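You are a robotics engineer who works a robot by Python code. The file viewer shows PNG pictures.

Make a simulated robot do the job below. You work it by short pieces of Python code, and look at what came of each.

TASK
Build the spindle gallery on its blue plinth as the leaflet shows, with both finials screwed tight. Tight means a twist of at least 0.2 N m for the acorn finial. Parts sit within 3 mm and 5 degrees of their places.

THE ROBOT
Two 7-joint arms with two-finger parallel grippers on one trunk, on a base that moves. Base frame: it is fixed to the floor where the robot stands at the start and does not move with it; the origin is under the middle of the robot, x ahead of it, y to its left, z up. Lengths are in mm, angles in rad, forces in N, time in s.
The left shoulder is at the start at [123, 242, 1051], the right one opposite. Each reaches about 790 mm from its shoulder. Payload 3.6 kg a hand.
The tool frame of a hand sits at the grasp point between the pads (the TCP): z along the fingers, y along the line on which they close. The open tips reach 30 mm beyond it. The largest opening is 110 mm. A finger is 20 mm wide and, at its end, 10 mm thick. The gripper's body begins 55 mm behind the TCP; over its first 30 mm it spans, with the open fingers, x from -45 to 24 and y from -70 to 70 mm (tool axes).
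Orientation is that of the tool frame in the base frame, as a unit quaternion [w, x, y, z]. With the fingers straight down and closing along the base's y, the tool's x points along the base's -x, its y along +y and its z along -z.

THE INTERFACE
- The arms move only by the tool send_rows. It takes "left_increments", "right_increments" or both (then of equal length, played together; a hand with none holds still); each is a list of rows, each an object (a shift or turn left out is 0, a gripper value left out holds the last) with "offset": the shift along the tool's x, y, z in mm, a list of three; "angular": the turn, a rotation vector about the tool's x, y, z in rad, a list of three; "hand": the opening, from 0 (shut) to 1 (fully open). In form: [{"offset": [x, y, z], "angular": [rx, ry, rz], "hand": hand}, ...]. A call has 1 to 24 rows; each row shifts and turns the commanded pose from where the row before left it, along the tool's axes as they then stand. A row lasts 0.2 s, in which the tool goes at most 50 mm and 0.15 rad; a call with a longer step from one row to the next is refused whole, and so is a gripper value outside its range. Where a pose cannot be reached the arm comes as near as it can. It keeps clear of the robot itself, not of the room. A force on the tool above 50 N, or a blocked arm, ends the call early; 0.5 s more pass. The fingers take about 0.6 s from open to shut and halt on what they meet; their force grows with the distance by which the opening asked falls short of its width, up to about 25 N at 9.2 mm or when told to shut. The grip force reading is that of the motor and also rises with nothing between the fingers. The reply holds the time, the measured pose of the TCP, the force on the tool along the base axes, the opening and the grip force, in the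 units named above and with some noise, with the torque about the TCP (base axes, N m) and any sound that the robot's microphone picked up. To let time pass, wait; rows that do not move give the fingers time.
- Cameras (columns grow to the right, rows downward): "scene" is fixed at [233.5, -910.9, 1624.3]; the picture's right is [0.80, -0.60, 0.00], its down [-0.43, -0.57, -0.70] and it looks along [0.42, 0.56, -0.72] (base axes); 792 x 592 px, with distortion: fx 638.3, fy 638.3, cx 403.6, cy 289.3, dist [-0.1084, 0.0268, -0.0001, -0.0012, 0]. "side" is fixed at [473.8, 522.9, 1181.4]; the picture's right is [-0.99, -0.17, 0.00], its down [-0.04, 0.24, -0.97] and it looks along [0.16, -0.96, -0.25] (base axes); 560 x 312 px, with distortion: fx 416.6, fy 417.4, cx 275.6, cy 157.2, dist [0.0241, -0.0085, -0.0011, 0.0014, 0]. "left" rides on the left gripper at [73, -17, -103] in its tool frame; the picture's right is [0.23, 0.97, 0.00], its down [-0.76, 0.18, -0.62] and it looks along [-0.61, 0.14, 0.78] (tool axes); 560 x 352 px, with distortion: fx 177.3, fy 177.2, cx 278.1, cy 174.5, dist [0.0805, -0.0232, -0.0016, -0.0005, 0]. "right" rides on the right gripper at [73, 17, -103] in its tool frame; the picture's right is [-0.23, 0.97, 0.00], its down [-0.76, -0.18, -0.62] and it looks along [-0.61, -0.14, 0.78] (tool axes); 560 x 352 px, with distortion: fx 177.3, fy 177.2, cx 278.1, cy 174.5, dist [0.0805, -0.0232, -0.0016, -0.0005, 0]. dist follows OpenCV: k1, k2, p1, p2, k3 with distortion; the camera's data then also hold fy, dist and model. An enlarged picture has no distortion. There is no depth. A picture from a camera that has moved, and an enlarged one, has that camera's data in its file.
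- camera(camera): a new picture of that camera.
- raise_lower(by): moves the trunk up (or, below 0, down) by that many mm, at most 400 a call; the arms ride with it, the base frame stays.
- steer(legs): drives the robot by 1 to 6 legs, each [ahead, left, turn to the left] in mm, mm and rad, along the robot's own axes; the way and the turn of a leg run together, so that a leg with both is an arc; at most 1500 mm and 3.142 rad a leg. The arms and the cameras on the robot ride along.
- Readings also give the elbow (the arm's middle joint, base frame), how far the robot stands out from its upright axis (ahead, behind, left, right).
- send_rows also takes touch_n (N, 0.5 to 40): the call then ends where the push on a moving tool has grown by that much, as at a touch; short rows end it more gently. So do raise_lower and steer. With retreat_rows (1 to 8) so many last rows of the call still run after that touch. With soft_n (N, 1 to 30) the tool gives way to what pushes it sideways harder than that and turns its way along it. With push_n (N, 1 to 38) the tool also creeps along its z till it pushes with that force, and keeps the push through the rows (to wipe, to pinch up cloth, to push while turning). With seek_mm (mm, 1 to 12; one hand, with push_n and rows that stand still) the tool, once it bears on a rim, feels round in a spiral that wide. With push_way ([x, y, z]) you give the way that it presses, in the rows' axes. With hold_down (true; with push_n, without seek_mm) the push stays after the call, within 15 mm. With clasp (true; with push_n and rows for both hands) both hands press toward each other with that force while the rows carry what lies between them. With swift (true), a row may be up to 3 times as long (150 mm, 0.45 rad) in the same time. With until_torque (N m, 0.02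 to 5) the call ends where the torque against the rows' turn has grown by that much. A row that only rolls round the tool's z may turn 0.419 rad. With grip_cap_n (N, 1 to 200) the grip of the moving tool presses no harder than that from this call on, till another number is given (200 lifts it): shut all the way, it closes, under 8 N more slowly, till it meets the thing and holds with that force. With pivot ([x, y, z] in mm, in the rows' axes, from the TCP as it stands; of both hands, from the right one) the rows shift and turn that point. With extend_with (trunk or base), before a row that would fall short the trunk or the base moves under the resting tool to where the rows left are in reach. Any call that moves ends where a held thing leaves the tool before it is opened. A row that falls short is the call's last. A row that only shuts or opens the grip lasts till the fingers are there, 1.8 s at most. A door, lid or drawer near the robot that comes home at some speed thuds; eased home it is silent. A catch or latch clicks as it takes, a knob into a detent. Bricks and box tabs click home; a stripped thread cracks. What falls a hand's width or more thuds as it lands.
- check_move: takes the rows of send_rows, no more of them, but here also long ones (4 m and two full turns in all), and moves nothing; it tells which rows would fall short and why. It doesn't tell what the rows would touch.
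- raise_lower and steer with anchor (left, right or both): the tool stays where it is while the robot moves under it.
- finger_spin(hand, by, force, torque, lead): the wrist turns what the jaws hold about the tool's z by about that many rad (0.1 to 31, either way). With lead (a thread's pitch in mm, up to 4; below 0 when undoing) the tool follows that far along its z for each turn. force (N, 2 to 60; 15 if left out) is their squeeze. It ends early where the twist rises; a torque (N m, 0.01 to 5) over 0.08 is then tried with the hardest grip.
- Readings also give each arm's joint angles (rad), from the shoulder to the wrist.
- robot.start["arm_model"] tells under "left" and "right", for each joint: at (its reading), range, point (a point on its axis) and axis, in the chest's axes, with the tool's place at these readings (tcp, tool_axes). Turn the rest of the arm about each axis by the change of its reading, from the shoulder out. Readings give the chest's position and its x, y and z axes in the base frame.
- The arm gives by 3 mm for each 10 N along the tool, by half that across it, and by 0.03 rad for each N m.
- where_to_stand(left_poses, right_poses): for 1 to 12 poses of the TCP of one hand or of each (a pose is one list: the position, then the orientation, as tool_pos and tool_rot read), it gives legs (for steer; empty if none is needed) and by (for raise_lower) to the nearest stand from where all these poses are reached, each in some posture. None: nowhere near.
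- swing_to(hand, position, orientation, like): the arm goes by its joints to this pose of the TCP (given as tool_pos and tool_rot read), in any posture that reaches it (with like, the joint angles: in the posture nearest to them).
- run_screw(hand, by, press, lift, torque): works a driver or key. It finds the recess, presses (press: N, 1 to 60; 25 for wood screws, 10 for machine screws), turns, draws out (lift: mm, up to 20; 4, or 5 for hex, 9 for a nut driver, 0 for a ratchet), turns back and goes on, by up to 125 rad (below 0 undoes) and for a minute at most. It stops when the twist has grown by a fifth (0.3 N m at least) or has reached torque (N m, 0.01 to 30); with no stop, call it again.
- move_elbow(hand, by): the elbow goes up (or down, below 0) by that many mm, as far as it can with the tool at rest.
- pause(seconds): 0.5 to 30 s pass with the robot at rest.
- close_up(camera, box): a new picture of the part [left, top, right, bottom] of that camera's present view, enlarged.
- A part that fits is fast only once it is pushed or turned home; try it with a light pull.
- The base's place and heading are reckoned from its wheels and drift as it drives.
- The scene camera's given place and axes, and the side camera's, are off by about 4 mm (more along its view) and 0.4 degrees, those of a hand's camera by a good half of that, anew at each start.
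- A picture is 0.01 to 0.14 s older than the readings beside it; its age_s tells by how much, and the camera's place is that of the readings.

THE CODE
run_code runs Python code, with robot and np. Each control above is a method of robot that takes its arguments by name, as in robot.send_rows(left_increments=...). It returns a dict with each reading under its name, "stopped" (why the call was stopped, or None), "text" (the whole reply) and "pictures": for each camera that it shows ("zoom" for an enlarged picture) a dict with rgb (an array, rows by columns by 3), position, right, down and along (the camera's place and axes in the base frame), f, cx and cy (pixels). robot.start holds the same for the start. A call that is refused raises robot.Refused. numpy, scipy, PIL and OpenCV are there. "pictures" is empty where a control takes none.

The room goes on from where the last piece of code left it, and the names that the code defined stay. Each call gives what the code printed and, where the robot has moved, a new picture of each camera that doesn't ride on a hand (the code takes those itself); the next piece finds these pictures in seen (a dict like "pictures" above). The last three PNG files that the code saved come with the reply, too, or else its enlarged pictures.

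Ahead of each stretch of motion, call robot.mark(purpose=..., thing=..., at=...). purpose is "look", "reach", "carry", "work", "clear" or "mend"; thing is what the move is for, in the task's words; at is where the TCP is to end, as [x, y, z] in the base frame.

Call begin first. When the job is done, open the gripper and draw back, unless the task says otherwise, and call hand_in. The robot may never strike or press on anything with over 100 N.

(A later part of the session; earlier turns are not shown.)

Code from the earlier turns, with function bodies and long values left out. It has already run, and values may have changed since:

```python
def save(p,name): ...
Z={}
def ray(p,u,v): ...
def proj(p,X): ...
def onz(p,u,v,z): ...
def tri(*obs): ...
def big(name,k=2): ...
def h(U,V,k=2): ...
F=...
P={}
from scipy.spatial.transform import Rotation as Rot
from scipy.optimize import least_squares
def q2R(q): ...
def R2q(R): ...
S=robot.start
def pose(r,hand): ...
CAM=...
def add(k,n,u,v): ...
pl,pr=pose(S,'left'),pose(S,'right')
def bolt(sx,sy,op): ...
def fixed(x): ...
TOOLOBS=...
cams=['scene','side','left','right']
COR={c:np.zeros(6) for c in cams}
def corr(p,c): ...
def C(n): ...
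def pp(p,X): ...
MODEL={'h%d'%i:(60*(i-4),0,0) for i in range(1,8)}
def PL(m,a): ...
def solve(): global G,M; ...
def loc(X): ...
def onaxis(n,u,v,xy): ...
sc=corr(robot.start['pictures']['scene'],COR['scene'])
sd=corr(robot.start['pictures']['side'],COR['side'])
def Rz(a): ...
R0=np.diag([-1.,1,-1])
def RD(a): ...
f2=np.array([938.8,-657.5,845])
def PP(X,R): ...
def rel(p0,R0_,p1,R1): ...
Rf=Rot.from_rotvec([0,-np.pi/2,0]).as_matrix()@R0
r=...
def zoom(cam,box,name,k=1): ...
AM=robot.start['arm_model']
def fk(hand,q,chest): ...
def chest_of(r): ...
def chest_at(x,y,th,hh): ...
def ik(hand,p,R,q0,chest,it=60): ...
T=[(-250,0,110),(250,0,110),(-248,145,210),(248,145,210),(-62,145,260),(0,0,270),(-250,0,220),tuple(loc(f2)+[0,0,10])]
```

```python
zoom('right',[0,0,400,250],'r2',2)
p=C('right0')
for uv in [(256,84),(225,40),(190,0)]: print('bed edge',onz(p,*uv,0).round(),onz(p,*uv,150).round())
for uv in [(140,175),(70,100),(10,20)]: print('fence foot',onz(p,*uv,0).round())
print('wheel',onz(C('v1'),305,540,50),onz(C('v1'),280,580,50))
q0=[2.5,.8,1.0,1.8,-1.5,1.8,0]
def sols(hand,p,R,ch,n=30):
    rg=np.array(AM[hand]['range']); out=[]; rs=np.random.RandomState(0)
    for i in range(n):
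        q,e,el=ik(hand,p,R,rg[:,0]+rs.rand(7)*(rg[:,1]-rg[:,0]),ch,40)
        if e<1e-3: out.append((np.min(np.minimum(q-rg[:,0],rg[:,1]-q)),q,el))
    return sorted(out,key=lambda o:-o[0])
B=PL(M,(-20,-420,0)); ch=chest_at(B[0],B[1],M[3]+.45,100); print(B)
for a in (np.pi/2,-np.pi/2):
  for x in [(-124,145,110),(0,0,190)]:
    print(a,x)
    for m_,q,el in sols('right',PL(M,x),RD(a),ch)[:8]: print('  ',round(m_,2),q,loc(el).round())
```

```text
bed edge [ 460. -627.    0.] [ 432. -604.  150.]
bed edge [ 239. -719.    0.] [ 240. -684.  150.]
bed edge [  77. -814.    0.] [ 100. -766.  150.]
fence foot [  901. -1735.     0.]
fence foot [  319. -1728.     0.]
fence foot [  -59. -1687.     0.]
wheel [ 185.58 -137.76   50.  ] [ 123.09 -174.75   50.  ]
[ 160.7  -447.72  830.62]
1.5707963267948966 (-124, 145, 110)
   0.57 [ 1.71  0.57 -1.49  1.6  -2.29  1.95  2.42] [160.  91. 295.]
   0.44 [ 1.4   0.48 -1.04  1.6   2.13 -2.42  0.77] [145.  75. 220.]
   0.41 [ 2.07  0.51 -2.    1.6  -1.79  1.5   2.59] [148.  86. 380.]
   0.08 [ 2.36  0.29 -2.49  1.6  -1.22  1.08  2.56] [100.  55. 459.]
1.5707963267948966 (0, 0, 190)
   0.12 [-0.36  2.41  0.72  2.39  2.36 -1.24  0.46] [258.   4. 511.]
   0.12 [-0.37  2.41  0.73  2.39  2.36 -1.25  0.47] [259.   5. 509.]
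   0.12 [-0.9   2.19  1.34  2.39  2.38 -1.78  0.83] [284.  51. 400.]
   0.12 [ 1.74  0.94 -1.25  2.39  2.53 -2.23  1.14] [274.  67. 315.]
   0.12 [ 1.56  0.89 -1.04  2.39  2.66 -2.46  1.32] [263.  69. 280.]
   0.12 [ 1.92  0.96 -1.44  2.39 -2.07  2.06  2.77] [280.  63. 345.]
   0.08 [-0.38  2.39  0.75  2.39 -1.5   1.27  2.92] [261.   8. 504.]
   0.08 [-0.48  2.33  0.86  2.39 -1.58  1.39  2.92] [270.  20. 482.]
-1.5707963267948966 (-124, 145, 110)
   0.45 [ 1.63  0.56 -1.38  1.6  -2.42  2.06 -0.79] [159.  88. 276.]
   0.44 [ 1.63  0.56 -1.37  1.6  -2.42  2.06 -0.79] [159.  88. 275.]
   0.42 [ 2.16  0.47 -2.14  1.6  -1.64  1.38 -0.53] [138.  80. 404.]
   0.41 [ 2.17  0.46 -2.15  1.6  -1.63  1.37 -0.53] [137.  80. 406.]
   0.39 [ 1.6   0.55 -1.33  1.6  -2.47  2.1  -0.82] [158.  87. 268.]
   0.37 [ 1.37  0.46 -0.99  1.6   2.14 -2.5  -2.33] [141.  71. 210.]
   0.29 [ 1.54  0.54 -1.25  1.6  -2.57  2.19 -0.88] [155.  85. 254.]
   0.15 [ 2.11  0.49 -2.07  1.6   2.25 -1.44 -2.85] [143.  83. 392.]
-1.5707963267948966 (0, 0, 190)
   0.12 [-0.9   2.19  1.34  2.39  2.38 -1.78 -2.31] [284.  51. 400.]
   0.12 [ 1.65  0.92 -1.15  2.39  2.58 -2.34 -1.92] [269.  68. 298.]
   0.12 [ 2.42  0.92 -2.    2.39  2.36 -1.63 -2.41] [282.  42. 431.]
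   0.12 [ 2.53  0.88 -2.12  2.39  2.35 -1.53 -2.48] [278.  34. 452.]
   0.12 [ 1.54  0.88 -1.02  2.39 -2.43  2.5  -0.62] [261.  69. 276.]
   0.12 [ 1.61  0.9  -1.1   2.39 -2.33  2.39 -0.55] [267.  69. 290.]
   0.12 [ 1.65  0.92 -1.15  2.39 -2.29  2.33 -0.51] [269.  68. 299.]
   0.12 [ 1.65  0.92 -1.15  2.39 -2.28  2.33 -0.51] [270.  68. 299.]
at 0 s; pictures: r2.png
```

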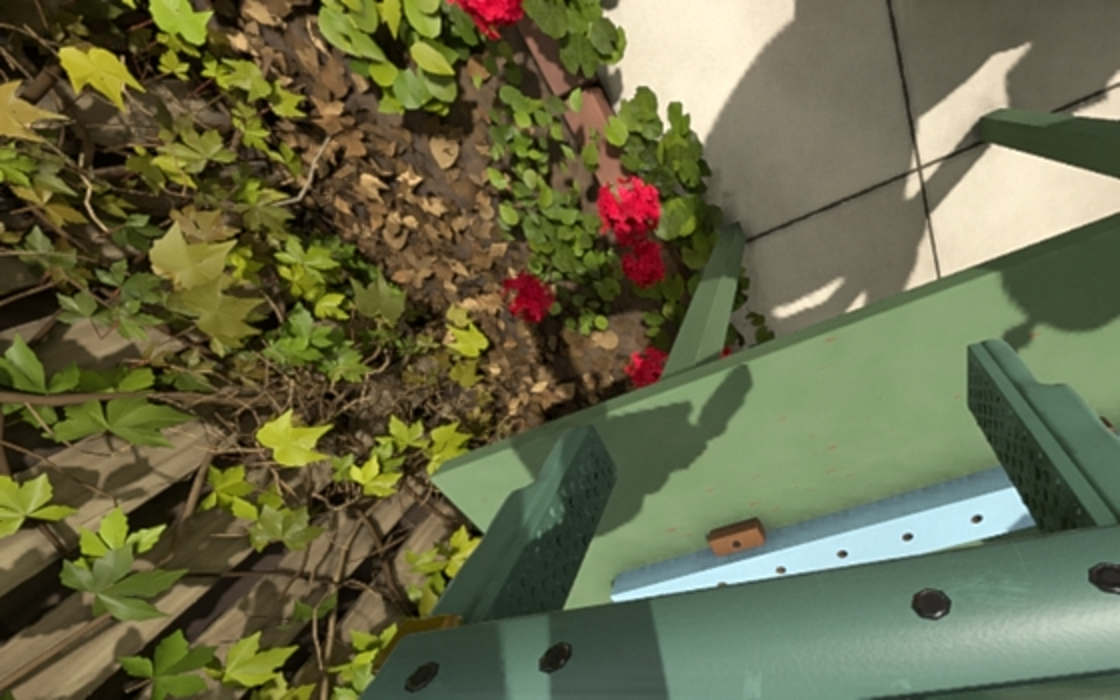

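```python
p=C('r2')
for nm,uv in [('brick',(555,45)),('brick',(603,95)),('brick',(618,175)),('plant',(627,45)),('plant',(605,5)),('plant',(660,92)),('plant',(705,150)),('leg',(738,228)),('legL',(985,125))]:
    print(nm,[onz(p,*h(*uv),z)[:2].round() for z in (0,100,200,300,400)])
for uv in [(603,530),(575,560),(552,590)]: print([onz(sc,*uv,z)[:2].round() for z in (0,100,200,300,400)])
zoom('scene',[480,470,680,592],'v4');zoom('right',[150,0,310,100],'r3',2);zoom('left',[60,0,280,60],'l3',2)
```

```text
brick [array([ 111., -814.]), array([ 123., -782.]), array([ 135., -751.]), array([ 147., -719.]), array([ 158., -687.])]
brick [array([ 192., -763.]), array([ 197., -736.]), array([ 202., -709.]), array([ 207., -682.]), array([ 212., -654.])]
brick [array([ 312., -789.]), array([ 307., -760.]), array([ 301., -730.]), array([ 296., -701.]), array([ 290., -671.])]
plant [array([ 138., -694.]), array([ 148., -672.]), array([ 158., -651.]), array([ 167., -630.]), array([ 177., -609.])]
plant [array([  84., -709.]), array([  98., -686.]), array([ 112., -664.]), array([ 127., -641.]), array([ 141., -618.])]
plant [array([ 211., -662.]), array([ 214., -644.]), array([ 217., -625.]), array([ 221., -607.]), array([ 224., -588.])]
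plant [array([ 312., -611.]), array([ 306., -597.]), array([ 301., -583.]), array([ 295., -569.]), array([ 290., -555.])]
leg [array([ 455., -588.]), array([ 437., -576.]), array([ 419., -564.]), array([ 402., -552.]), array([ 384., -539.])]
legL [array([392., -94.]), array([ 380., -124.]), array([ 367., -155.]), array([ 355., -186.]), array([ 342., -217.])]
[array([1084., -668.]), array([1032., -683.]), array([ 979., -698.]), array([ 926., -713.]), array([ 873., -728.])]
[array([ 965., -677.]), array([ 920., -692.]), array([ 874., -706.]), array([ 829., -720.]), array([ 783., -735.])]
[array([ 863., -694.]), array([ 824., -708.]), array([ 785., -721.]), array([ 746., -734.]), array([ 707., -748.])]
at 0 s; pictures: v4.png, r3.png, l3.png
```

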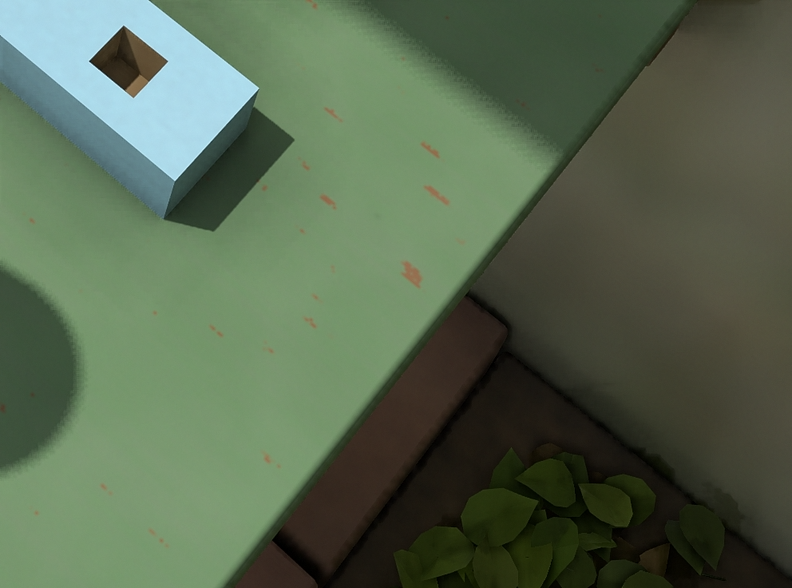

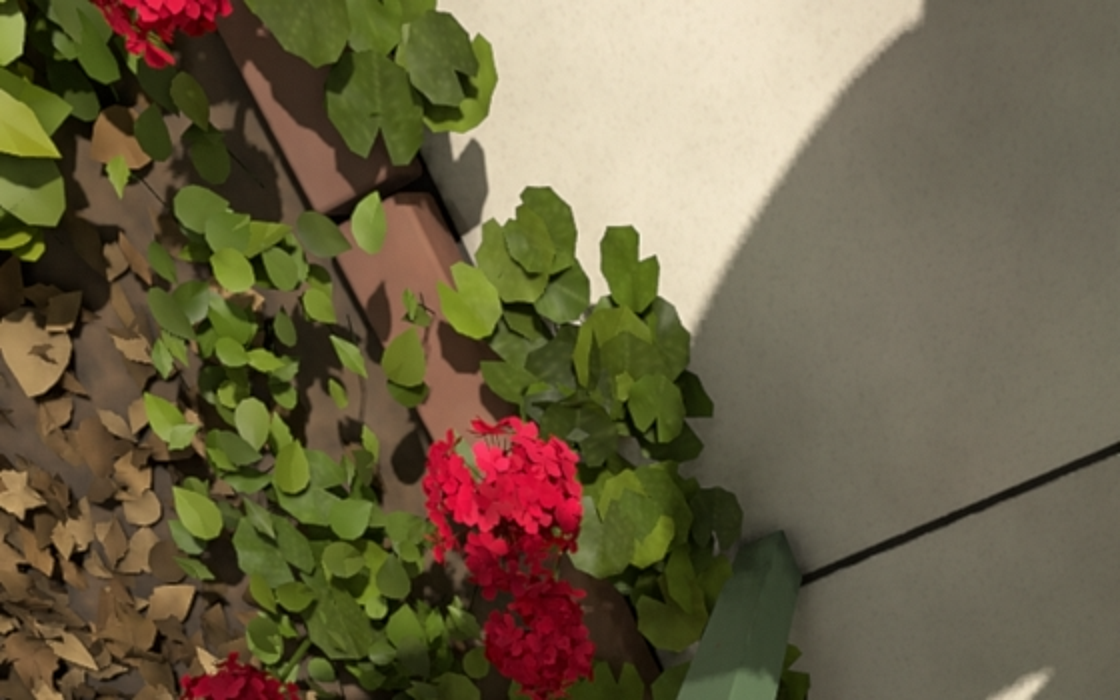

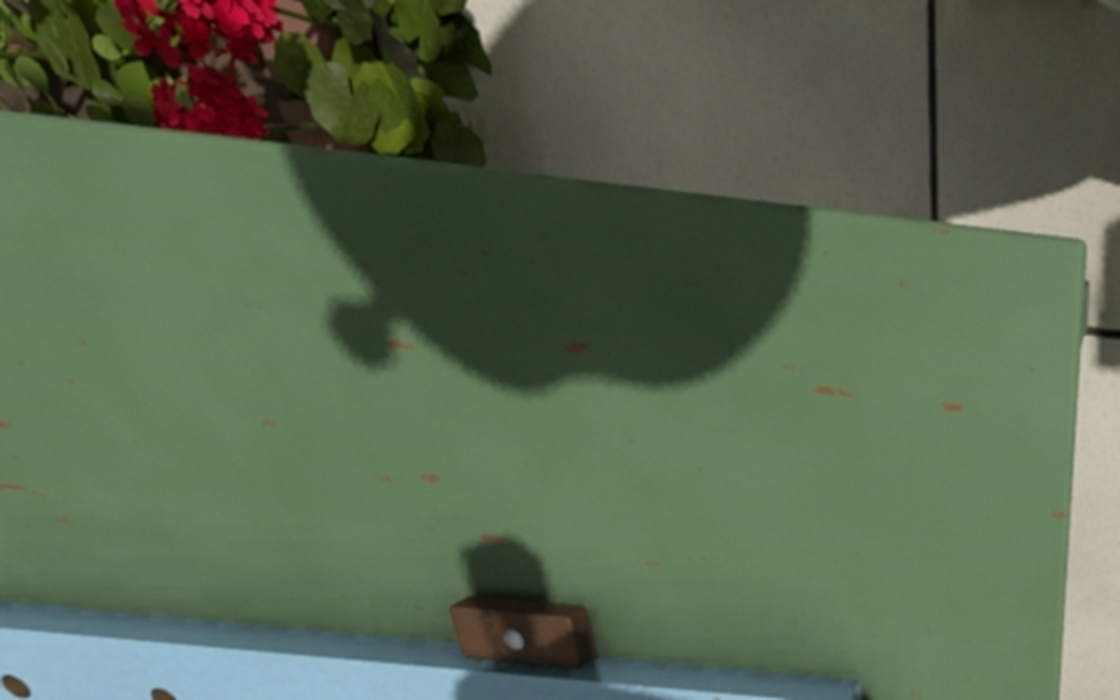

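```python
B=PL(M,(-130,-500,0)); th=M[3]+.55; ch=chest_at(B[0],B[1],th,100); print(B,th)
qq=[2.1,.6,-1.9,1.7,2.3,-1.5,.4]; ok=True
for x in [(-250,0,100),(250,0,100),(-248,145,160),(-248,145,220),(248,145,220),(-62,145,260),(0,0,270),(0,0,170),(120,0,130)]:
    q,e,el=ik('right',PL(M,x),RD(np.pi/2),qq,ch); print('  ',x,q,round(e,3),loc(el).round()); ok&=e<1e-3
def show(r):
    global S
    S=r
    p_,R_=pose(r,'right')
    print('t',r['time_s'],'stop',r['stopped'],'| pos',p_,'loc',loc(p_),'rot',Rot.from_matrix(R_@RD(np.pi/2).T).as_rotvec()*1000,'F',r['right_force'],'T',r['right_torque'],'open',r['right_opening'],r['right_grasp_force'])
    ex={k:v for k,v in r.items() if k not in robot.start}
    if ex: print(ex)
if ok:
    d=B[:2]-np.array([1.6,1.5]); dth=th-.003
    leg=(Rz(-dth/2-.003)[:2,:2]@d)*(dth/2)/np.sin(dth/2); print(leg)
    robot.mark(purpose='reach',thing='first post in the rack',at=[float(v) for v in PL(M,(-124,145,100))])
    show(robot.raise_lower(by=100))
    r=robot.steer(legs=[[float(leg[0]),float(leg[1]),float(dth)]]); show(r); print(r['text'])
```

```text
[  66.49 -349.62  830.62] 0.6863502755946242
   (-250, 0, 100) [ 2.07  0.64 -2.    1.91  2.12 -1.48  0.62] 0.0 [ 25.  23. 378.]
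   (250, 0, 100) [ 2.3   2.24 -1.86  2.03  2.15 -2.25 -0.41] 0.0 [ 322. -274.  233.]
   (-248, 145, 160) [ 2.07  0.6  -1.9   1.33  2.35 -1.73  0.19] 0.0 [ 12.  22. 380.]
   (-248, 145, 220) [ 2.17  0.58 -1.9   1.28  2.49 -1.87  0.22] 0.0 [ 11.  15. 410.]
   (248, 145, 220) [ 2.47  1.69 -1.83  1.41  2.43 -2.52 -0.31] 0.0 [ 290. -123.  310.]
   (-62, 145, 260) [ 2.4   1.09 -1.96  1.62  2.56 -2.1   0.19] 0.0 [170. -23. 406.]
   (0, 0, 270) [ 2.71  1.46 -1.99  2.23  2.86 -2.41  0.7 ] 0.0 [259. -84. 361.]
   (0, 0, 170) [ 2.41  1.56 -2.02  2.34  2.38 -2.06  0.46] 0.0 [271. -96. 327.]
   (120, 0, 130) [ 2.31  1.99 -1.93  2.29  2.28 -2.22  0.1 ] 0.0 [ 318. -203.  263.]
[ -58.71 -359.34]
t 1.8 stop None | pos [ 326.  -467.6 1149.1] loc [  22.16 -258.93  318.48] rot [    1.71    -1.49 -1709.15] F [0.5, 0.3, 0.0] T [0.02, 0.01, 0.0] open 110.1 0.0
t 4.9 stop None | pos [ 614.1 -497.4 1151.5] loc [ 90.85  22.44 320.88] rot [    2.95     0.2  -1006.7 ] F [0.0, 0.0, 0.1] T [-0.02, -0.01, 0.01] open 110.1 0.1
time_s: 4.9
left_tool_pos: [399.6, -112.3, 1238.0]
left_tool_rot: [0.002, -0.344, 0.939, -0.003]
left_force: [-0.4, -0.2, -0.1]
left_torque: [0.0, 0.01, -0.02]
left_opening: 110.0
left_grasp_force: 0.1
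left_joint angles: [2.505, 0.058, -1.651, 1.326, -1.559, 2.124, -2.578]
left_elbow: [152.7, 25.2, 1366.7]
right_tool_pos: [614.1, -497.4, 1151.5]
right_tool_rot: [0.001, -0.343, 0.939, 0.001]
right_force: [0.0, 0.0, 0.1]
right_torque: [-0.02, -0.01, 0.01]
right_opening: 110.1
right_grasp_force: 0.1
right_joint angles: [0.49, 2.431, -0.347, 1.974, 2.845, -1.62, 0.504]
right_elbow: [381.7, -672.5, 1382.7]
trunk travel left (down, up): [-270.0, 493.0]
robot x, y, heading: [64.2, -349.0, 0.706]
stands out: [467.0, 271.0, 303.0, 538.0]
chest position: [112.4, -309.2, 1156.9]
chest axes: [[0.7523, 0.6349, -0.1758], [-0.645, 0.7642, -0.0003], [0.1341, 0.1136, 0.9844]]
at 5 s; pictures: scene, side
```

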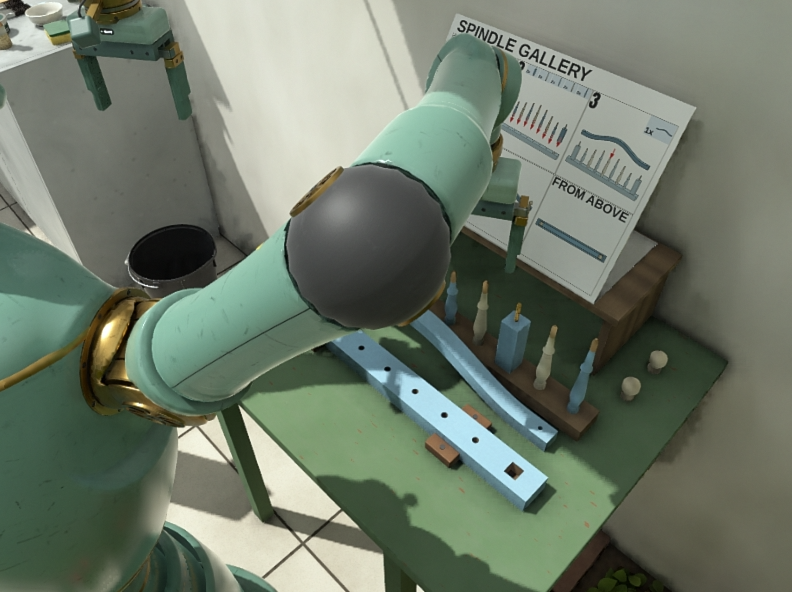

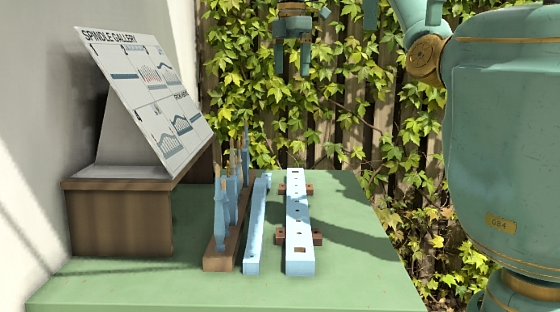

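```python
FULL={'scene':robot.start['pictures']['scene'],'side':robot.start['pictures']['side']}
SIZE={'scene':(792,592),'side':(560,312),'left':(560,352),'right':(560,352)}
STAND={n:0 for n in Z}; stand=1
def zat(cam,X,name,mag=6,k=1):
    p=FULL[cam] if cam in FULL else robot.camera(camera=cam)['pictures'][cam]
    u,v=proj(corr(p,COR[cam]),X)[0]; W,H=SIZE[cam]; a,b=W/mag/2,H/mag/2
    u=np.clip(u,a,W-a); v=np.clip(v,b,H-b); STAND[name]=stand
    return zoom(cam,[u-a,v-b,u+a,v+b],name,k)
pl1,pr1=pose(S,'left'),pose(S,'right')
zat('scene',pr1[0]+pr1[1]@[0,-55,-15],'g4'); zat('side',pr1[0]+[0,0,15],'g5',5.5,2); zat('scene',pl1[0]+[0,0,20],'g6',5)
```

```text
at 5 s; pictures: g4.png, g5.png, g6.png
```

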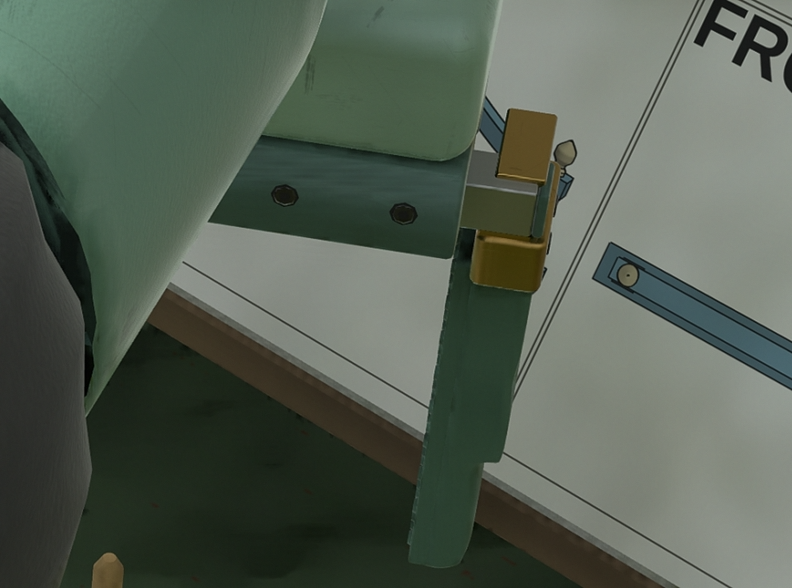

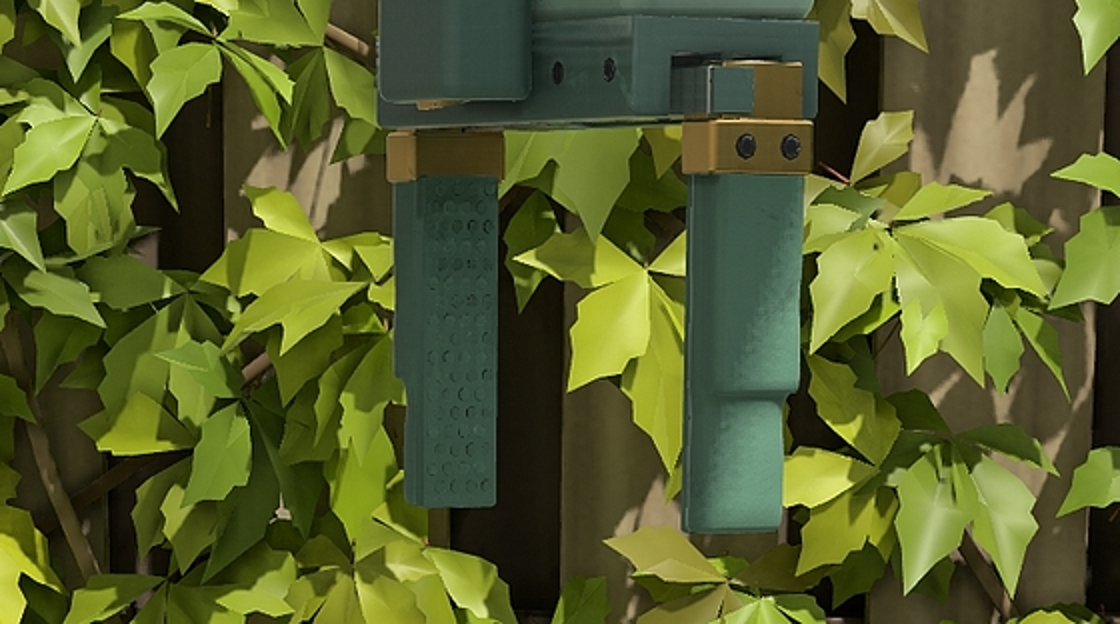

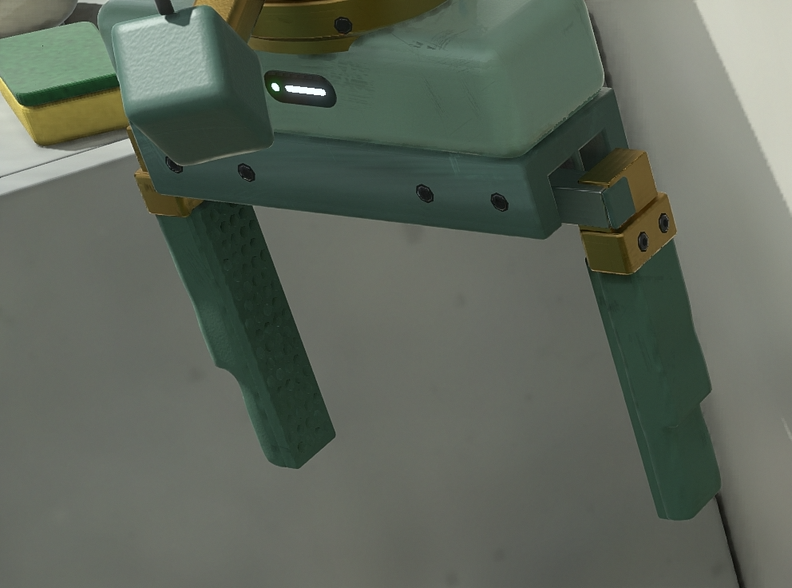

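```python
zoom('right',[130,0,430,190],'r4',2);zoom('left',[0,0,350,220],'l4',2); STAND.update(r4=1,l4=1)
save(robot.camera(camera='right')['pictures']['right'],'rr.png')
```

```text
at 5 s; pictures: r4.png, l4.png, rr.png
```

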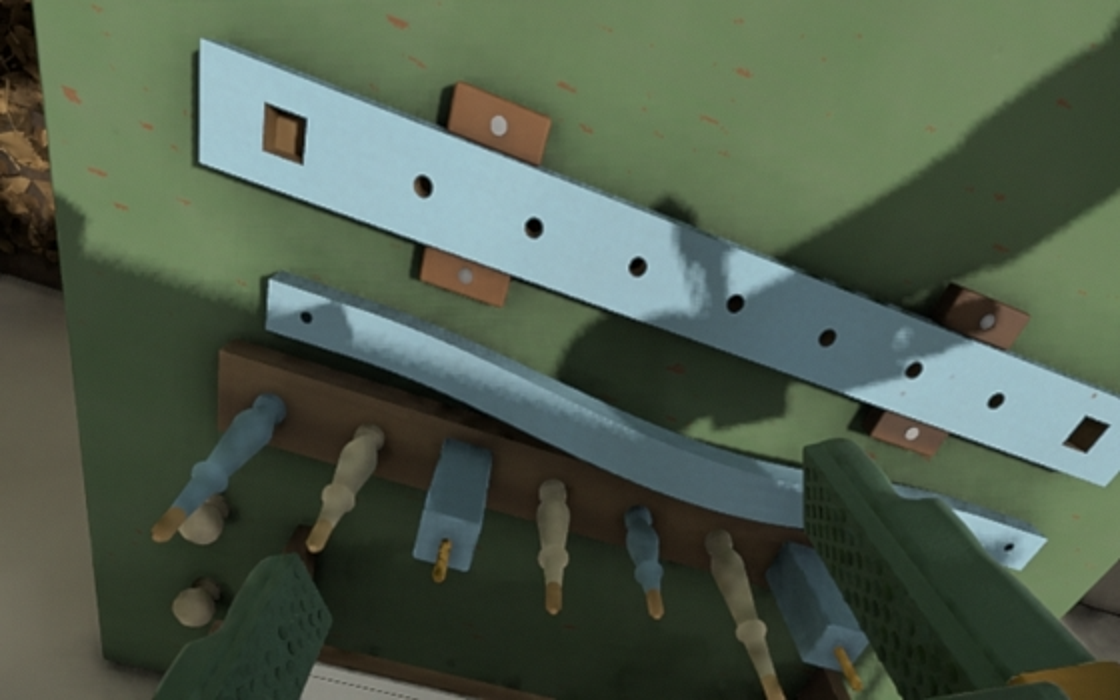

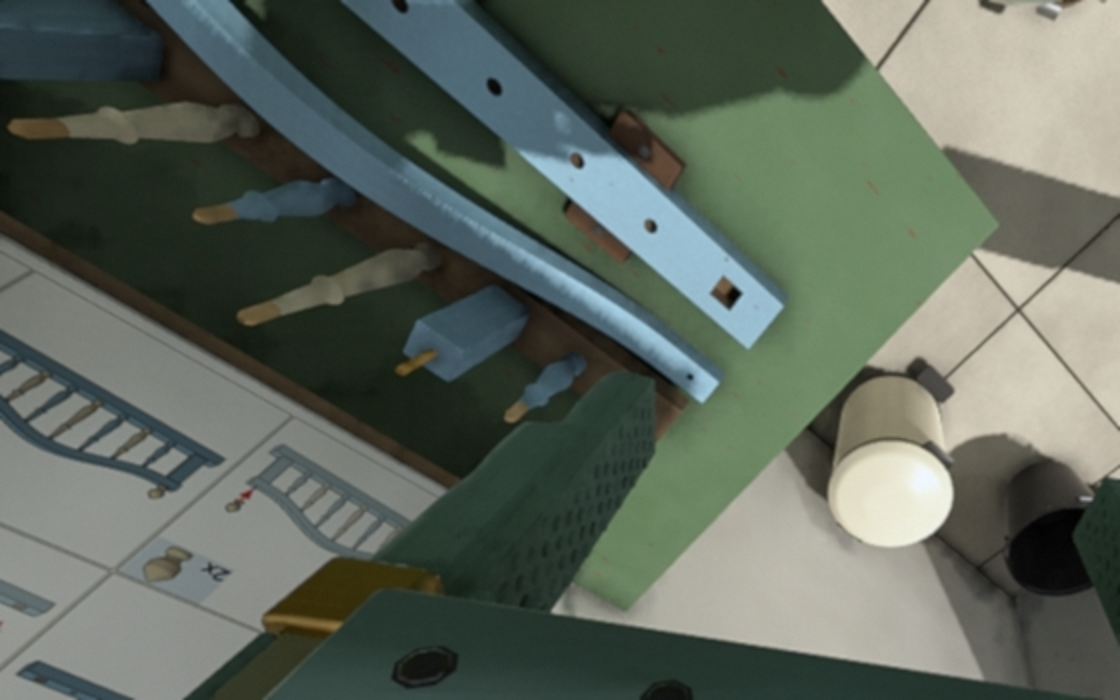

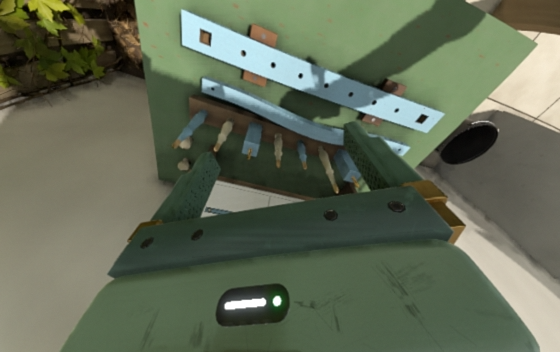

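```python
for k,uv in {'h7':(423.5,186),'h6':(534,227.5),'h5':(638,266.5),'h4':(735.5,303),'h3':(827,337.5),'h2':(914,370),'h1':(996,401),'nailRn':(499.5,125.5),'nailRf':(465,276),'nailLf':(912,433.5),'nailLn':(988,321),'rl_hR':(306.5,317),'rl_hL':(1009,547),'pl_R_near':(201,38),'pl_R_far':(199.5,163),'pl_L_far':(1107,487),'rl_R_far':(266,329.5),'t9':(158,534),'t8':(313,547),'t6':(554,608),'t5':(657,614),'t7':(439,575)}.items(): add(k,'r4',*h(*uv))
for k,uv in {'h3':(494,86.5),'h2':(577,160.5),'h1':(650.5,226),'pl_L_far':(749.5,349),'rl_hL':(690,376.5),'t6':(10,128),'t5':(195,217),'t4':(239,318)}.items(): add(k,'l4',*h(*uv))
def bb(i,sy,sx=1): return lambda g: np.array([sx*g[3],sy*g[4+i],g[6]])
TOOLOBS+=[('g5',pr1,bolt(-1,1,110),*h(745.5,146),.8),('g5',pr1,bolt(1,1,110),*h(791,147),.8),
('g4',pr1,bb(0,-1),284.5,195.5,1.5),('g4',pr1,bb(1,-1),403,213.5,1.5),
('g6',pl1,bb(0,1),246,172.5,1.5),('g6',pl1,bb(0,-1),424.5,193,1.5),('g6',pl1,bb(1,-1),499.5,202,1.5),('g6',pl1,bolt(1,-1,110),643.5,242,1.5),('g6',pl1,bolt(-1,-1,110),664.5,223,1.5),
('g5',pr1,bb(0,1,-1),*h(558,73),1),('g5',pr1,bb(1,1,-1),*h(608.5,70),1),
('r1',pr,bb(0,1),*h(519,459),2),('r1',pr,bb(1,1),*h(792,420),2)]
ODO={0:np.zeros(3)}; OC=np.array([600,-400,0.])
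def odoT(o,X): return Rz(o[2])@(X-OC)+OC+[o[0],o[1],0]
def odoI(o,X): return Rz(-o[2])@(X-OC-[o[0],o[1],0])+OC
def odop(p,o):
    q=dict(p); R=Rz(o[2]); q['position']=odoT(o,p['position'])
    for k in('right','down','along'): q[k]=R@p[k]
    return q
def C(n):
    p=corr(Z[n],COR[CAM[n]]); return odop(p,ODO[STAND[n]]) if CAM[n] in('left','right') else p
def solve(verbose=True):
    global M,G
    names=[k for k in F if k not in MODEL and len(F[k])>1]
    hp=sorted({n for o in F.values() for n,u,v in o if CAM[n] in('left','right')})
    i0=35+3*stand; i1=i0+6*len(hp)
    x0=np.concatenate([np.concatenate([COR[c] for c in cams]),M,[5.6,16.7,-49,24.5,28,48,-63],np.zeros(3*stand+6*len(hp))]+[P[k] if k in P else tri(*[(C(n),u,v) for n,u,v in F[k]])[0] for k in names])
    lab=[]
    def res(x):
        cc={c:x[6*i:6*i+6] for i,c in enumerate(cams)}; m=x[24:28]; g=x[28:35]; out=[]; lab.clear()
        od=[np.zeros(3)]+[x[35+3*i:38+3*i] for i in range(stand)]
        cache={}
        def pic(n):
            if n not in cache:
                if CAM[n] in('left','right'):
                    e=x[i0+6*hp.index(n):][:6] if n in hp else 0
                    cache[n]=odop(corr(Z[n],cc[CAM[n]]+e),od[STAND[n]])
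                else: cache[n]=corr(Z[n],cc[CAM[n]])
            return cache[n]
        for k,o in F.items():
            if k in MODEL: X=PL(m,MODEL[k])
            elif k in names: i=i1+3*names.index(k); X=x[i:i+3]
            else: continue
            for n,u,v in o: out+=list((pp(pic(n),X)-[u,v])/(1.5 if k[0]=='t' else .5)); lab.extend([(k,n)]*2)
        for n,(t,R),f,u,v,s in TOOLOBS: out+=list((pp(pic(n),odoT(od[STAND[n]],t+R@f(g)))-[u,v])/s); lab.extend([('tool',n)]*2)
        for c in cams:
            s=1 if c in('scene','side') else .6
            out+=list(cc[c][:3]/(np.array([4,4,7])*s))+list(cc[c][3:]/(.007*s))
        out+=list((x[i0:i1].reshape(-1,6)/[.25,.25,.25,.001,.001,.001]).ravel())
        return np.array(out)
    s=least_squares(res,x0,x_scale='jac',max_nfev=8); x=s.x
    sd_=np.sqrt(np.diag(np.linalg.inv(s.jac.T@s.jac)))
    for i,c in enumerate(cams): COR[c]=x[6*i:6*i+6]; print(c,COR[c][:3],COR[c][3:]*1000)
    M=x[24:28];G=x[28:35];print('plinth',M[:3],M[3],sd_[24:28],'G',G,'rms',np.sqrt(np.mean(s.fun**2)))
    for i in range(stand): ODO[i+1]=x[35+3*i:38+3*i]; print('odo',ODO[i+1]*[1,1,1000],sd_[35+3*i:38+3*i]*[1,1,1000])
    for i,n in enumerate(hp): print(n,x[i0+6*i:][:6]*[1,1,1,1e3,1e3,1e3])
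    print([(lab[i],round(s.fun[i],1)) for i in range(len(lab)) if abs(s.fun[i])>2])
    for i,k in enumerate(names): P[k]=x[i1+3*i:i1+3+3*i]
    for k in MODEL: P[k]=PL(M,MODEL[k])
s=solve()
for k in P:
    if k[0]=='t' or k[:2] in('rl','rk'): print(k,loc(P[k]))
```

```text
scene [-4.66  4.37  1.02] [8.45 5.55 0.43]
side [-0.89  2.67 -0.64] [0.33 0.79 0.18]
left [ 1.72 -0.77  5.36] [ 0.21 -1.27 -1.  ]
right [ 3.08  0.35 -4.61] [-3.35  3.25 -2.74]
plinth [ 579.78 -410.25  830.56] 0.1365039542454911 [0.25 0.37 0.33 0.  ] G [  5.57  16.4  -48.76  23.61  25.37  46.03 -64.5 ] rms 0.6486067787252661
odo [ -1.17 -15.5  -24.23] [0.18 0.35 0.86]
l1 [ 0.06 -0.02  0.    0.06 -0.08  0.05]
l2 [ 0.    0.02  0.02 -0.44  0.02  0.47]
l4 [-0.05 -0.01  0.    0.39 -0.02 -0.57]
r1 [ 0.22 -0.26 -0.13  1.29  1.6   1.12]
r4 [-0.18  0.26  0.12 -1.48 -1.42 -1.27]
[(('pl_L_near', 'r1'), np.float64(2.2)), (('rk_R_near', 'd5'), np.float64(-2.4)), (('tool', 'g1'), np.float64(-2.2))]
rl_L_far [-289.39   99.47   -5.79]
rl_L_near [-289.21   71.5    -5.94]
rl_L_near_b [-289.13   71.24  -29.91]
rl_hL [-267.31   85.54   -5.71]
rl_hR [232.65  85.03  -5.72]
rl_R_far [254.55  99.02  -5.89]
rl_R_near [254.64  71.07  -5.73]
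t1 [-248.08  144.94  157.65]
t2 [-185.89  144.96  113.32]
t3 [-123.93  144.75  132.19]
t4 [-61.93 144.8  167.48]
t5 [ -0.09 144.61 113.45]
t6 [ 62.01 144.57 134.4 ]
t7 [123.97 144.67 131.86]
t8 [185.94 144.75 134.21]
t9 [247.94 144.82 157.22]
rk_L_near [-279.17  118.86   -4.26]
rk_R_near [279.92 120.28  -3.93]
at 5 s; pictures: none, as the robot has not moved
```

```python
def toB(a): return odoI(ODO[stand],PL(M,a))
def toL(X): return loc(odoT(ODO[stand],np.array(X,float)))
def LR(): return Rz(M[3]-ODO[stand][2]-np.pi/2)      # local (u,w,z) axes in the reported base frame
TD=np.diag([1.,-1,-1])                                 # tool down, camera toward +u, closing across the plinth
def RB(rv=(0,0,0)): return LR()@Rot.from_rotvec(rv).as_matrix()@TD
def show(r):
    global S
    S=r; p_,R_=pose(r,'right')
    print('t',r['time_s'],'stop:',r['stopped'],'| loc',toL(p_),'rot',(Rot.from_matrix(LR().T@R_@TD).as_rotvec()*1000).round(1),'F',LR().T@r['right_force'],'T',LR().T@r['right_torque'],'open',r['right_opening'],r['right_grasp_force'],'q',np.array(r['right_joint angles']))
    ex={k:v for k,v in r.items() if k not in robot.start}
    if ex: print(ex)
    return r
def chk(pts):
    p0,R0_=pose(S,'right'); rows=[]
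    for a in pts:
        p1,R1=toB(a[:3]),RB(a[3] if len(a)>3 else (0,0,0)); rows.append(rel(p0,R0_,p1,R1)); p0,R0_=p1,R1
    print(robot.check_move(right_increments=rows)['text'])
show(S)
chk([(124,145,180),(124,145,88),(124,145,150),(250,0,150),(250,0,92),(250,0,200),(0,145,200),(0,145,120),(0,145,210),(180,0,200),(180,0,125),(248,145,165),(248,145,250),(60,0,250),(60,0,170),(-62,145,260),(0,0,260),(0,0,180)])
chk([(0,0,260),(-248,145,220),(-248,145,165),(-248,145,240),(-60,0,240),(-60,0,170),(-120,0,145),(-186,145,120),(-186,145,190),(-180,0,190),(-180,0,125),(-124,145,88),(-124,145,150),(-250,0,150),(-250,0,92),(0,85,200),(0,85,50),(0,85,250),(0,0,250),(0,0,180)])
ch=chest_of(S); print('shoulder',toL(fk('right',S['right_joint angles'],ch)[2][1]),'left',toL(S['left_tool_pos']))
```

```text
t 4.9 stop: None | loc [106.19  16.48 320.94] rot [    0.2     2.9 -1031.1] F [0.  0.  0.1] T [ 0.01 -0.02  0.01] open 110.1 0.1 q [ 0.49  2.43 -0.35  1.97  2.85 -1.62  0.5 ]
every row is in reach
right hand would fall short: row 2, 3, 4 (row 2: joint 1, 2 at its end (1 is at the shoulder); short by 21.0 mm and 0.0 rad; another posture of the arm reaches the last pose; with extend_with the robot looks for a place from which the rows are in reach)
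shoulder [  37.39 -308.    323.2 ] left [-308.27 -133.62  407.44]
at 5 s; pictures: scene, side
```

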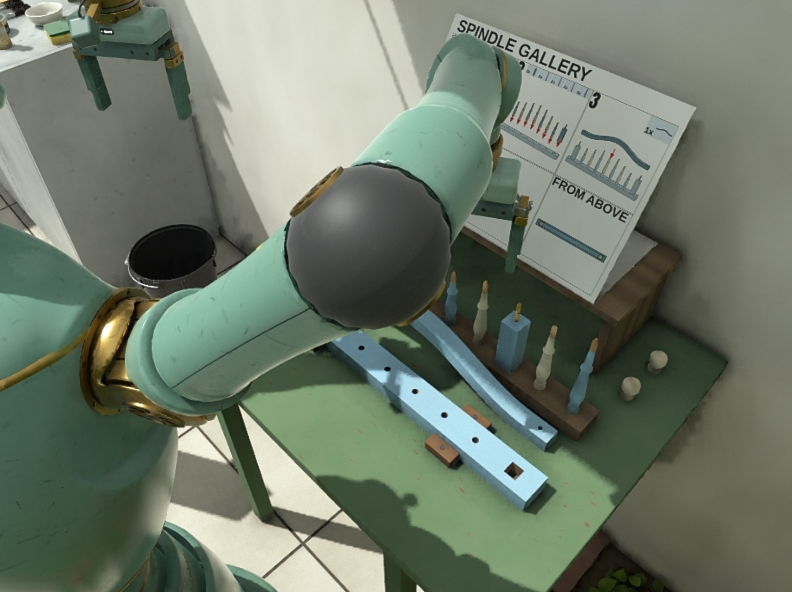

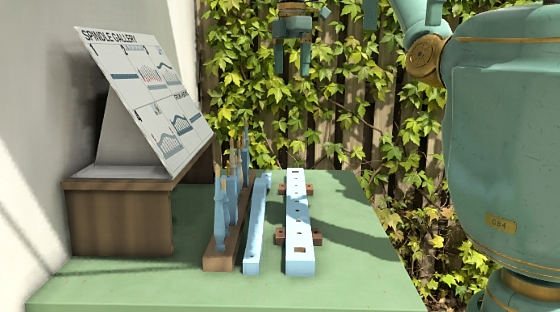

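```python
def smooth(pts,rad):
    pts=[np.array(p,float) for p in pts]; out=[pts[0]]
    for i in range(1,len(pts)-1):
        a,b,c=pts[i-1:i+2]; la,lc=np.linalg.norm(a-b),np.linalg.norm(c-b)
        r_=rad[i-1] if hasattr(rad,'__len__') else rad
        p0=b+(a-b)*min(r_/la,.5); p2=b+(c-b)*min(r_/lc,.5)
        out+=[(1-t)**2*p0+2*t*(1-t)*b+t*t*p2 for t in np.linspace(0,1,12)]
    return np.array(out+[pts[-1]])
def plan(pts,rv=(0,0,0),open_mm=None,step=32,rad=30,hand='right',R1=None,open_from=0.,rot_span=(0,.85)):
    p0,Ra=pose(S,hand); R1=RB(rv) if R1 is None else R1
    c=smooth([p0]+[toB(a) for a in pts],rad); s=np.r_[0,np.cumsum(np.linalg.norm(np.diff(c,axis=0),axis=1))]
    w=Rot.from_matrix(Ra.T@R1).as_rotvec()
    n=int(min(24,max(1,np.ceil(1.3*s[-1]/step),np.ceil(1.32*np.linalg.norm(w)/.145/(rot_span[1]-rot_span[0])))))
    t=np.linspace(0,1,n+1); f=.4*t+.6*(3*t**2-2*t**3); rows=[]; pa,Rp=p0,Ra
    for fi in f[1:]:
        pb=np.array([np.interp(fi*s[-1],s,c[:,j]) for j in range(3)])
        Rb=Ra@Rot.from_rotvec(w*np.clip((fi-rot_span[0])/(rot_span[1]-rot_span[0]),0,1)).as_matrix()
        row=rel(pa,Rp,pb,Rb)
        if open_mm is not None and fi>=open_from: row['hand']=open_mm/110
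        rows.append(row); pa,Rp=pb,Rb
    return rows
def go(pts,rv=(0,0,0),open_mm=None,step=32,rad=30,open_from=0.,tail=[],rot_span=(0,.85),**kw):
    return show(robot.send_rows(right_increments=plan(pts,rv,open_mm,step,rad,open_from=open_from,rot_span=rot_span)+tail,**kw))
def mark(purpose,thing,a): robot.mark(purpose=purpose,thing=thing,at=[float(v) for v in toB(a)])
mark('reach','right post',(124,144.8,88))
rows=plan([(124,144.8,225),(124,144.8,165)],open_mm=56,rad=50)
n=len(rows); t=np.linspace(0,1,n+1); f=np.diff(.4*t+.6*(3*t**2-2*t**3))
lrows=[{'offset':[float(50*k),float(230*k),float(40*k)]} for k in f]
c=robot.check_move(right_increments=rows,left_increments=lrows)['text'];print(n,c)
if 'every' in c:
    show(robot.send_rows(right_increments=rows,left_increments=lrows)); print(toL(S['left_tool_pos']))
    zat('scene',PL(M,(124,145,160)),'g7',4); zat('side',PL(M,(124,145,165)),'g8',4.5,2); zoom('right',[130,0,430,190],'r5',2); STAND['r5']=1; pr2=pose(S,'right')
```

```text
12 every row is in reach
t 7.8 stop: None | loc [124.5  144.4  164.74] rot [ 1.5  1.3 -5. ] F [ 0.15  0.28 -0.9 ] T [-0.01  0.03  0.02] open 55.5 0.1 q [-0.16  1.84  0.17  1.59  2.33 -1.67 -0.45]
{"left joints allow a turn about the tool's z of": [0.349, -5.934], "right joints allow a turn about the tool's z of": [4.014, -2.618]}
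[-479.18 -294.85  367.44]
at 8 s; pictures: scene, side, g7.png, g8.png, r5.png
```

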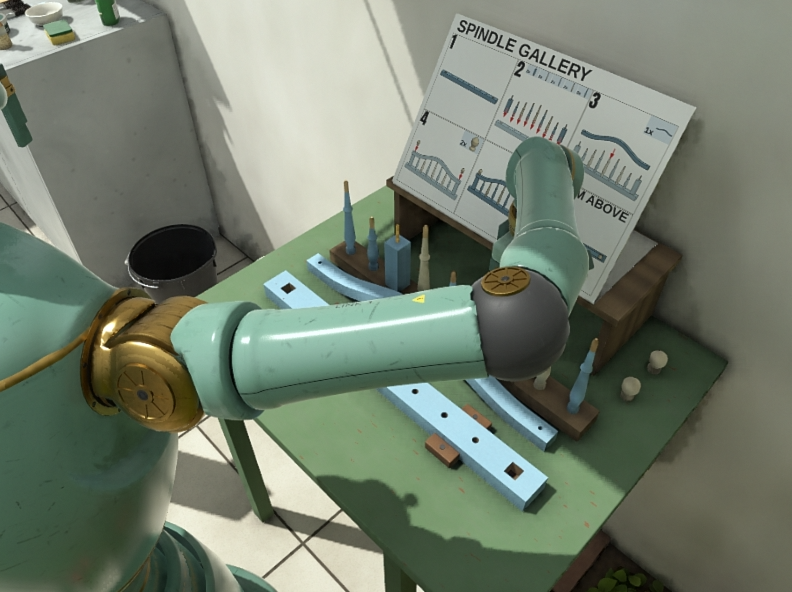

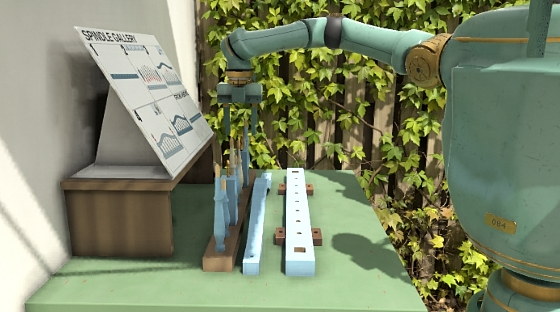

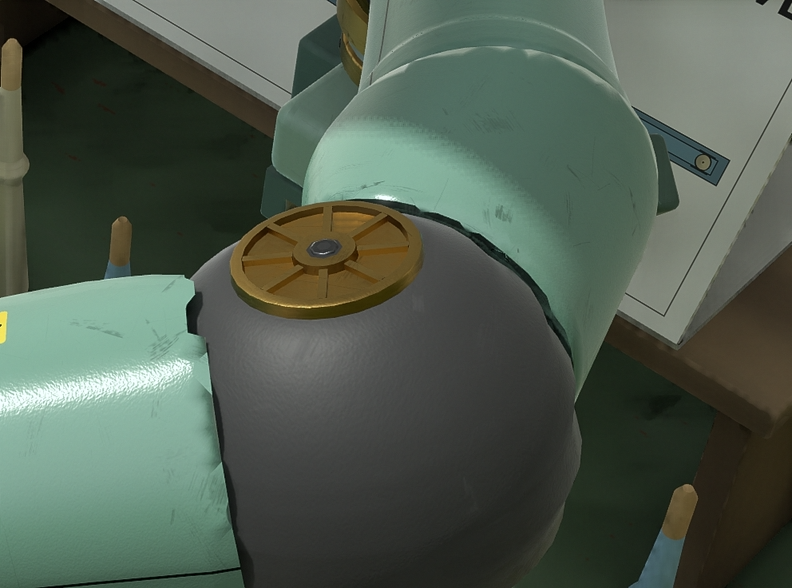

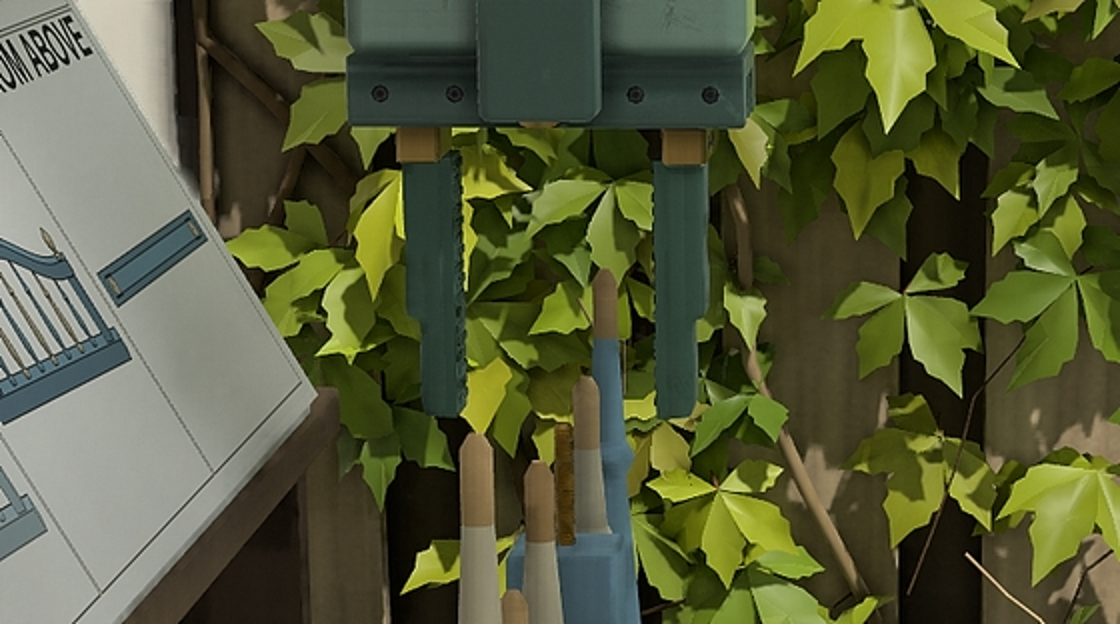

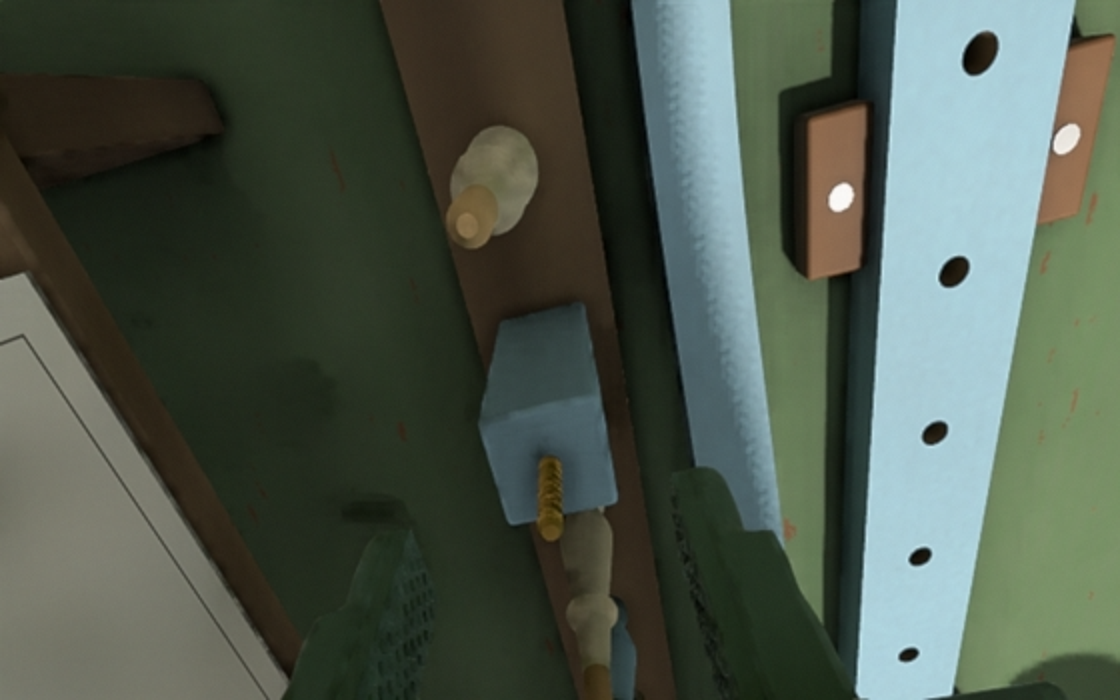

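```python
o5={'h7':(980.5,53),'h6':(954.5,271.5),'h5':(935,433),'h4':(920,556.5),'h3':(908.5,654.5),'nailRf':(841,197),'nailRn':(1066.5,139),'t8':(467.5,225),'t7':(551,531)}
for k,uv in o5.items(): print(k,pp(C('r5'),P[k])-h(*uv)); add(k,'r5',*h(*uv))
new=[('g8',pr2,bb(1,-1,-1),*h(380,93.5),.5),('g8',pr2,bb(0,-1,-1),*h(454.5,94),.5),('g8',pr2,bb(0,1,-1),*h(635.5,94.5),.5),('g8',pr2,bb(1,1,-1),*h(710,95),.5),('g8',pr2,fixed([-9,0,30]),*h(560,417),.7)]
for n,(t,R),f,u,v,s in new: print(pp(C(n),odoT(ODO[1],t+R@f(G)))-[u,v])
TOOLOBS+=new
zoom('right',[120,185,240,260],'r6',2);zoom('right',[305,170,425,245],'r7',2);STAND.update(r6=1,r7=1)
solve()
for k in ['t7','t8']: print(loc(P[k]))
show(S)
```

```text
h7 [-8.34  0.  ]
h6 [-6.84 -0.66]
h5 [-5.57 -1.2 ]
h4 [-4.6 -1.3]
h3 [-4.02 -1.42]
nailRf [-6.87 -0.15]
nailRn [-7.75 -0.42]
t8 [-11.32   1.75]
t7 [-8.61 -0.74]
[1.95 1.16]
[1.69 1.12]
[2.27 1.38]
[2.18 1.33]
[0.72 1.81]
scene [-3.59  3.16  0.86] [6.47 4.16 1.28]
side [-0.62  3.27  0.08] [ 0.47  1.05 -2.59]
left [ 1.56 -1.15  5.2 ] [ 1.64 -0.81 -1.03]
right [ 2.19 -0.22 -4.54] [-2.01  2.54 -3.93]
plinth [ 579.01 -410.61  830.24] 0.1369918525143793 [0.19 0.3  0.25 0.  ] G [  5.57  16.37 -48.68  23.71  25.24  45.92 -64.25] rms 0.7581033016638015
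odo [ -0.63 -15.32 -23.27] [0.16 0.32 0.75]
l1 [ 0.03 -0.   -0.01  0.03 -0.33 -0.19]
l2 [-0.04  0.03  0.01 -0.42 -0.25  0.25]
l4 [ 0.03 -0.04  0.02  0.48  0.53 -0.12]
r1 [ 0.56 -0.02 -0.35  0.7   2.31  1.5 ]
r4 [ 0.13  0.19 -0.   -0.75  0.29  0.62]
r5 [-0.67 -0.17  0.34 -0.06 -2.46 -2.34]
[(('pl_L_far', 's6'), np.float64(-2.3)), (('pl_L_near', 'r1'), np.float64(2.3)), (('rk_R_near', 's3'), np.float64(2.0)), (('rk_R_near', 'd5'), np.float64(-2.6)), (('tool', 'g1'), np.float64(-2.5)), (('tool', 'g4'), np.float64(-2.4)), (('tool', 'g4'), np.float64(-2.2))]
[123.9  144.81 131.64]
[186.06 144.72 134.08]
t 7.8 stop: None | loc [124.09 145.83 165.06] rot [ 1.5  1.3 -4.5] F [ 0.15  0.28 -0.9 ] T [-0.01  0.03  0.02] open 55.5 0.1 q [-0.16  1.84  0.17  1.59  2.33 -1.67 -0.45]
{"left joints allow a turn about the tool's z of": [0.349, -5.934], "right joints allow a turn about the tool's z of": [4.014, -2.618]}
at 8 s; pictures: r6.png, r7.png
```

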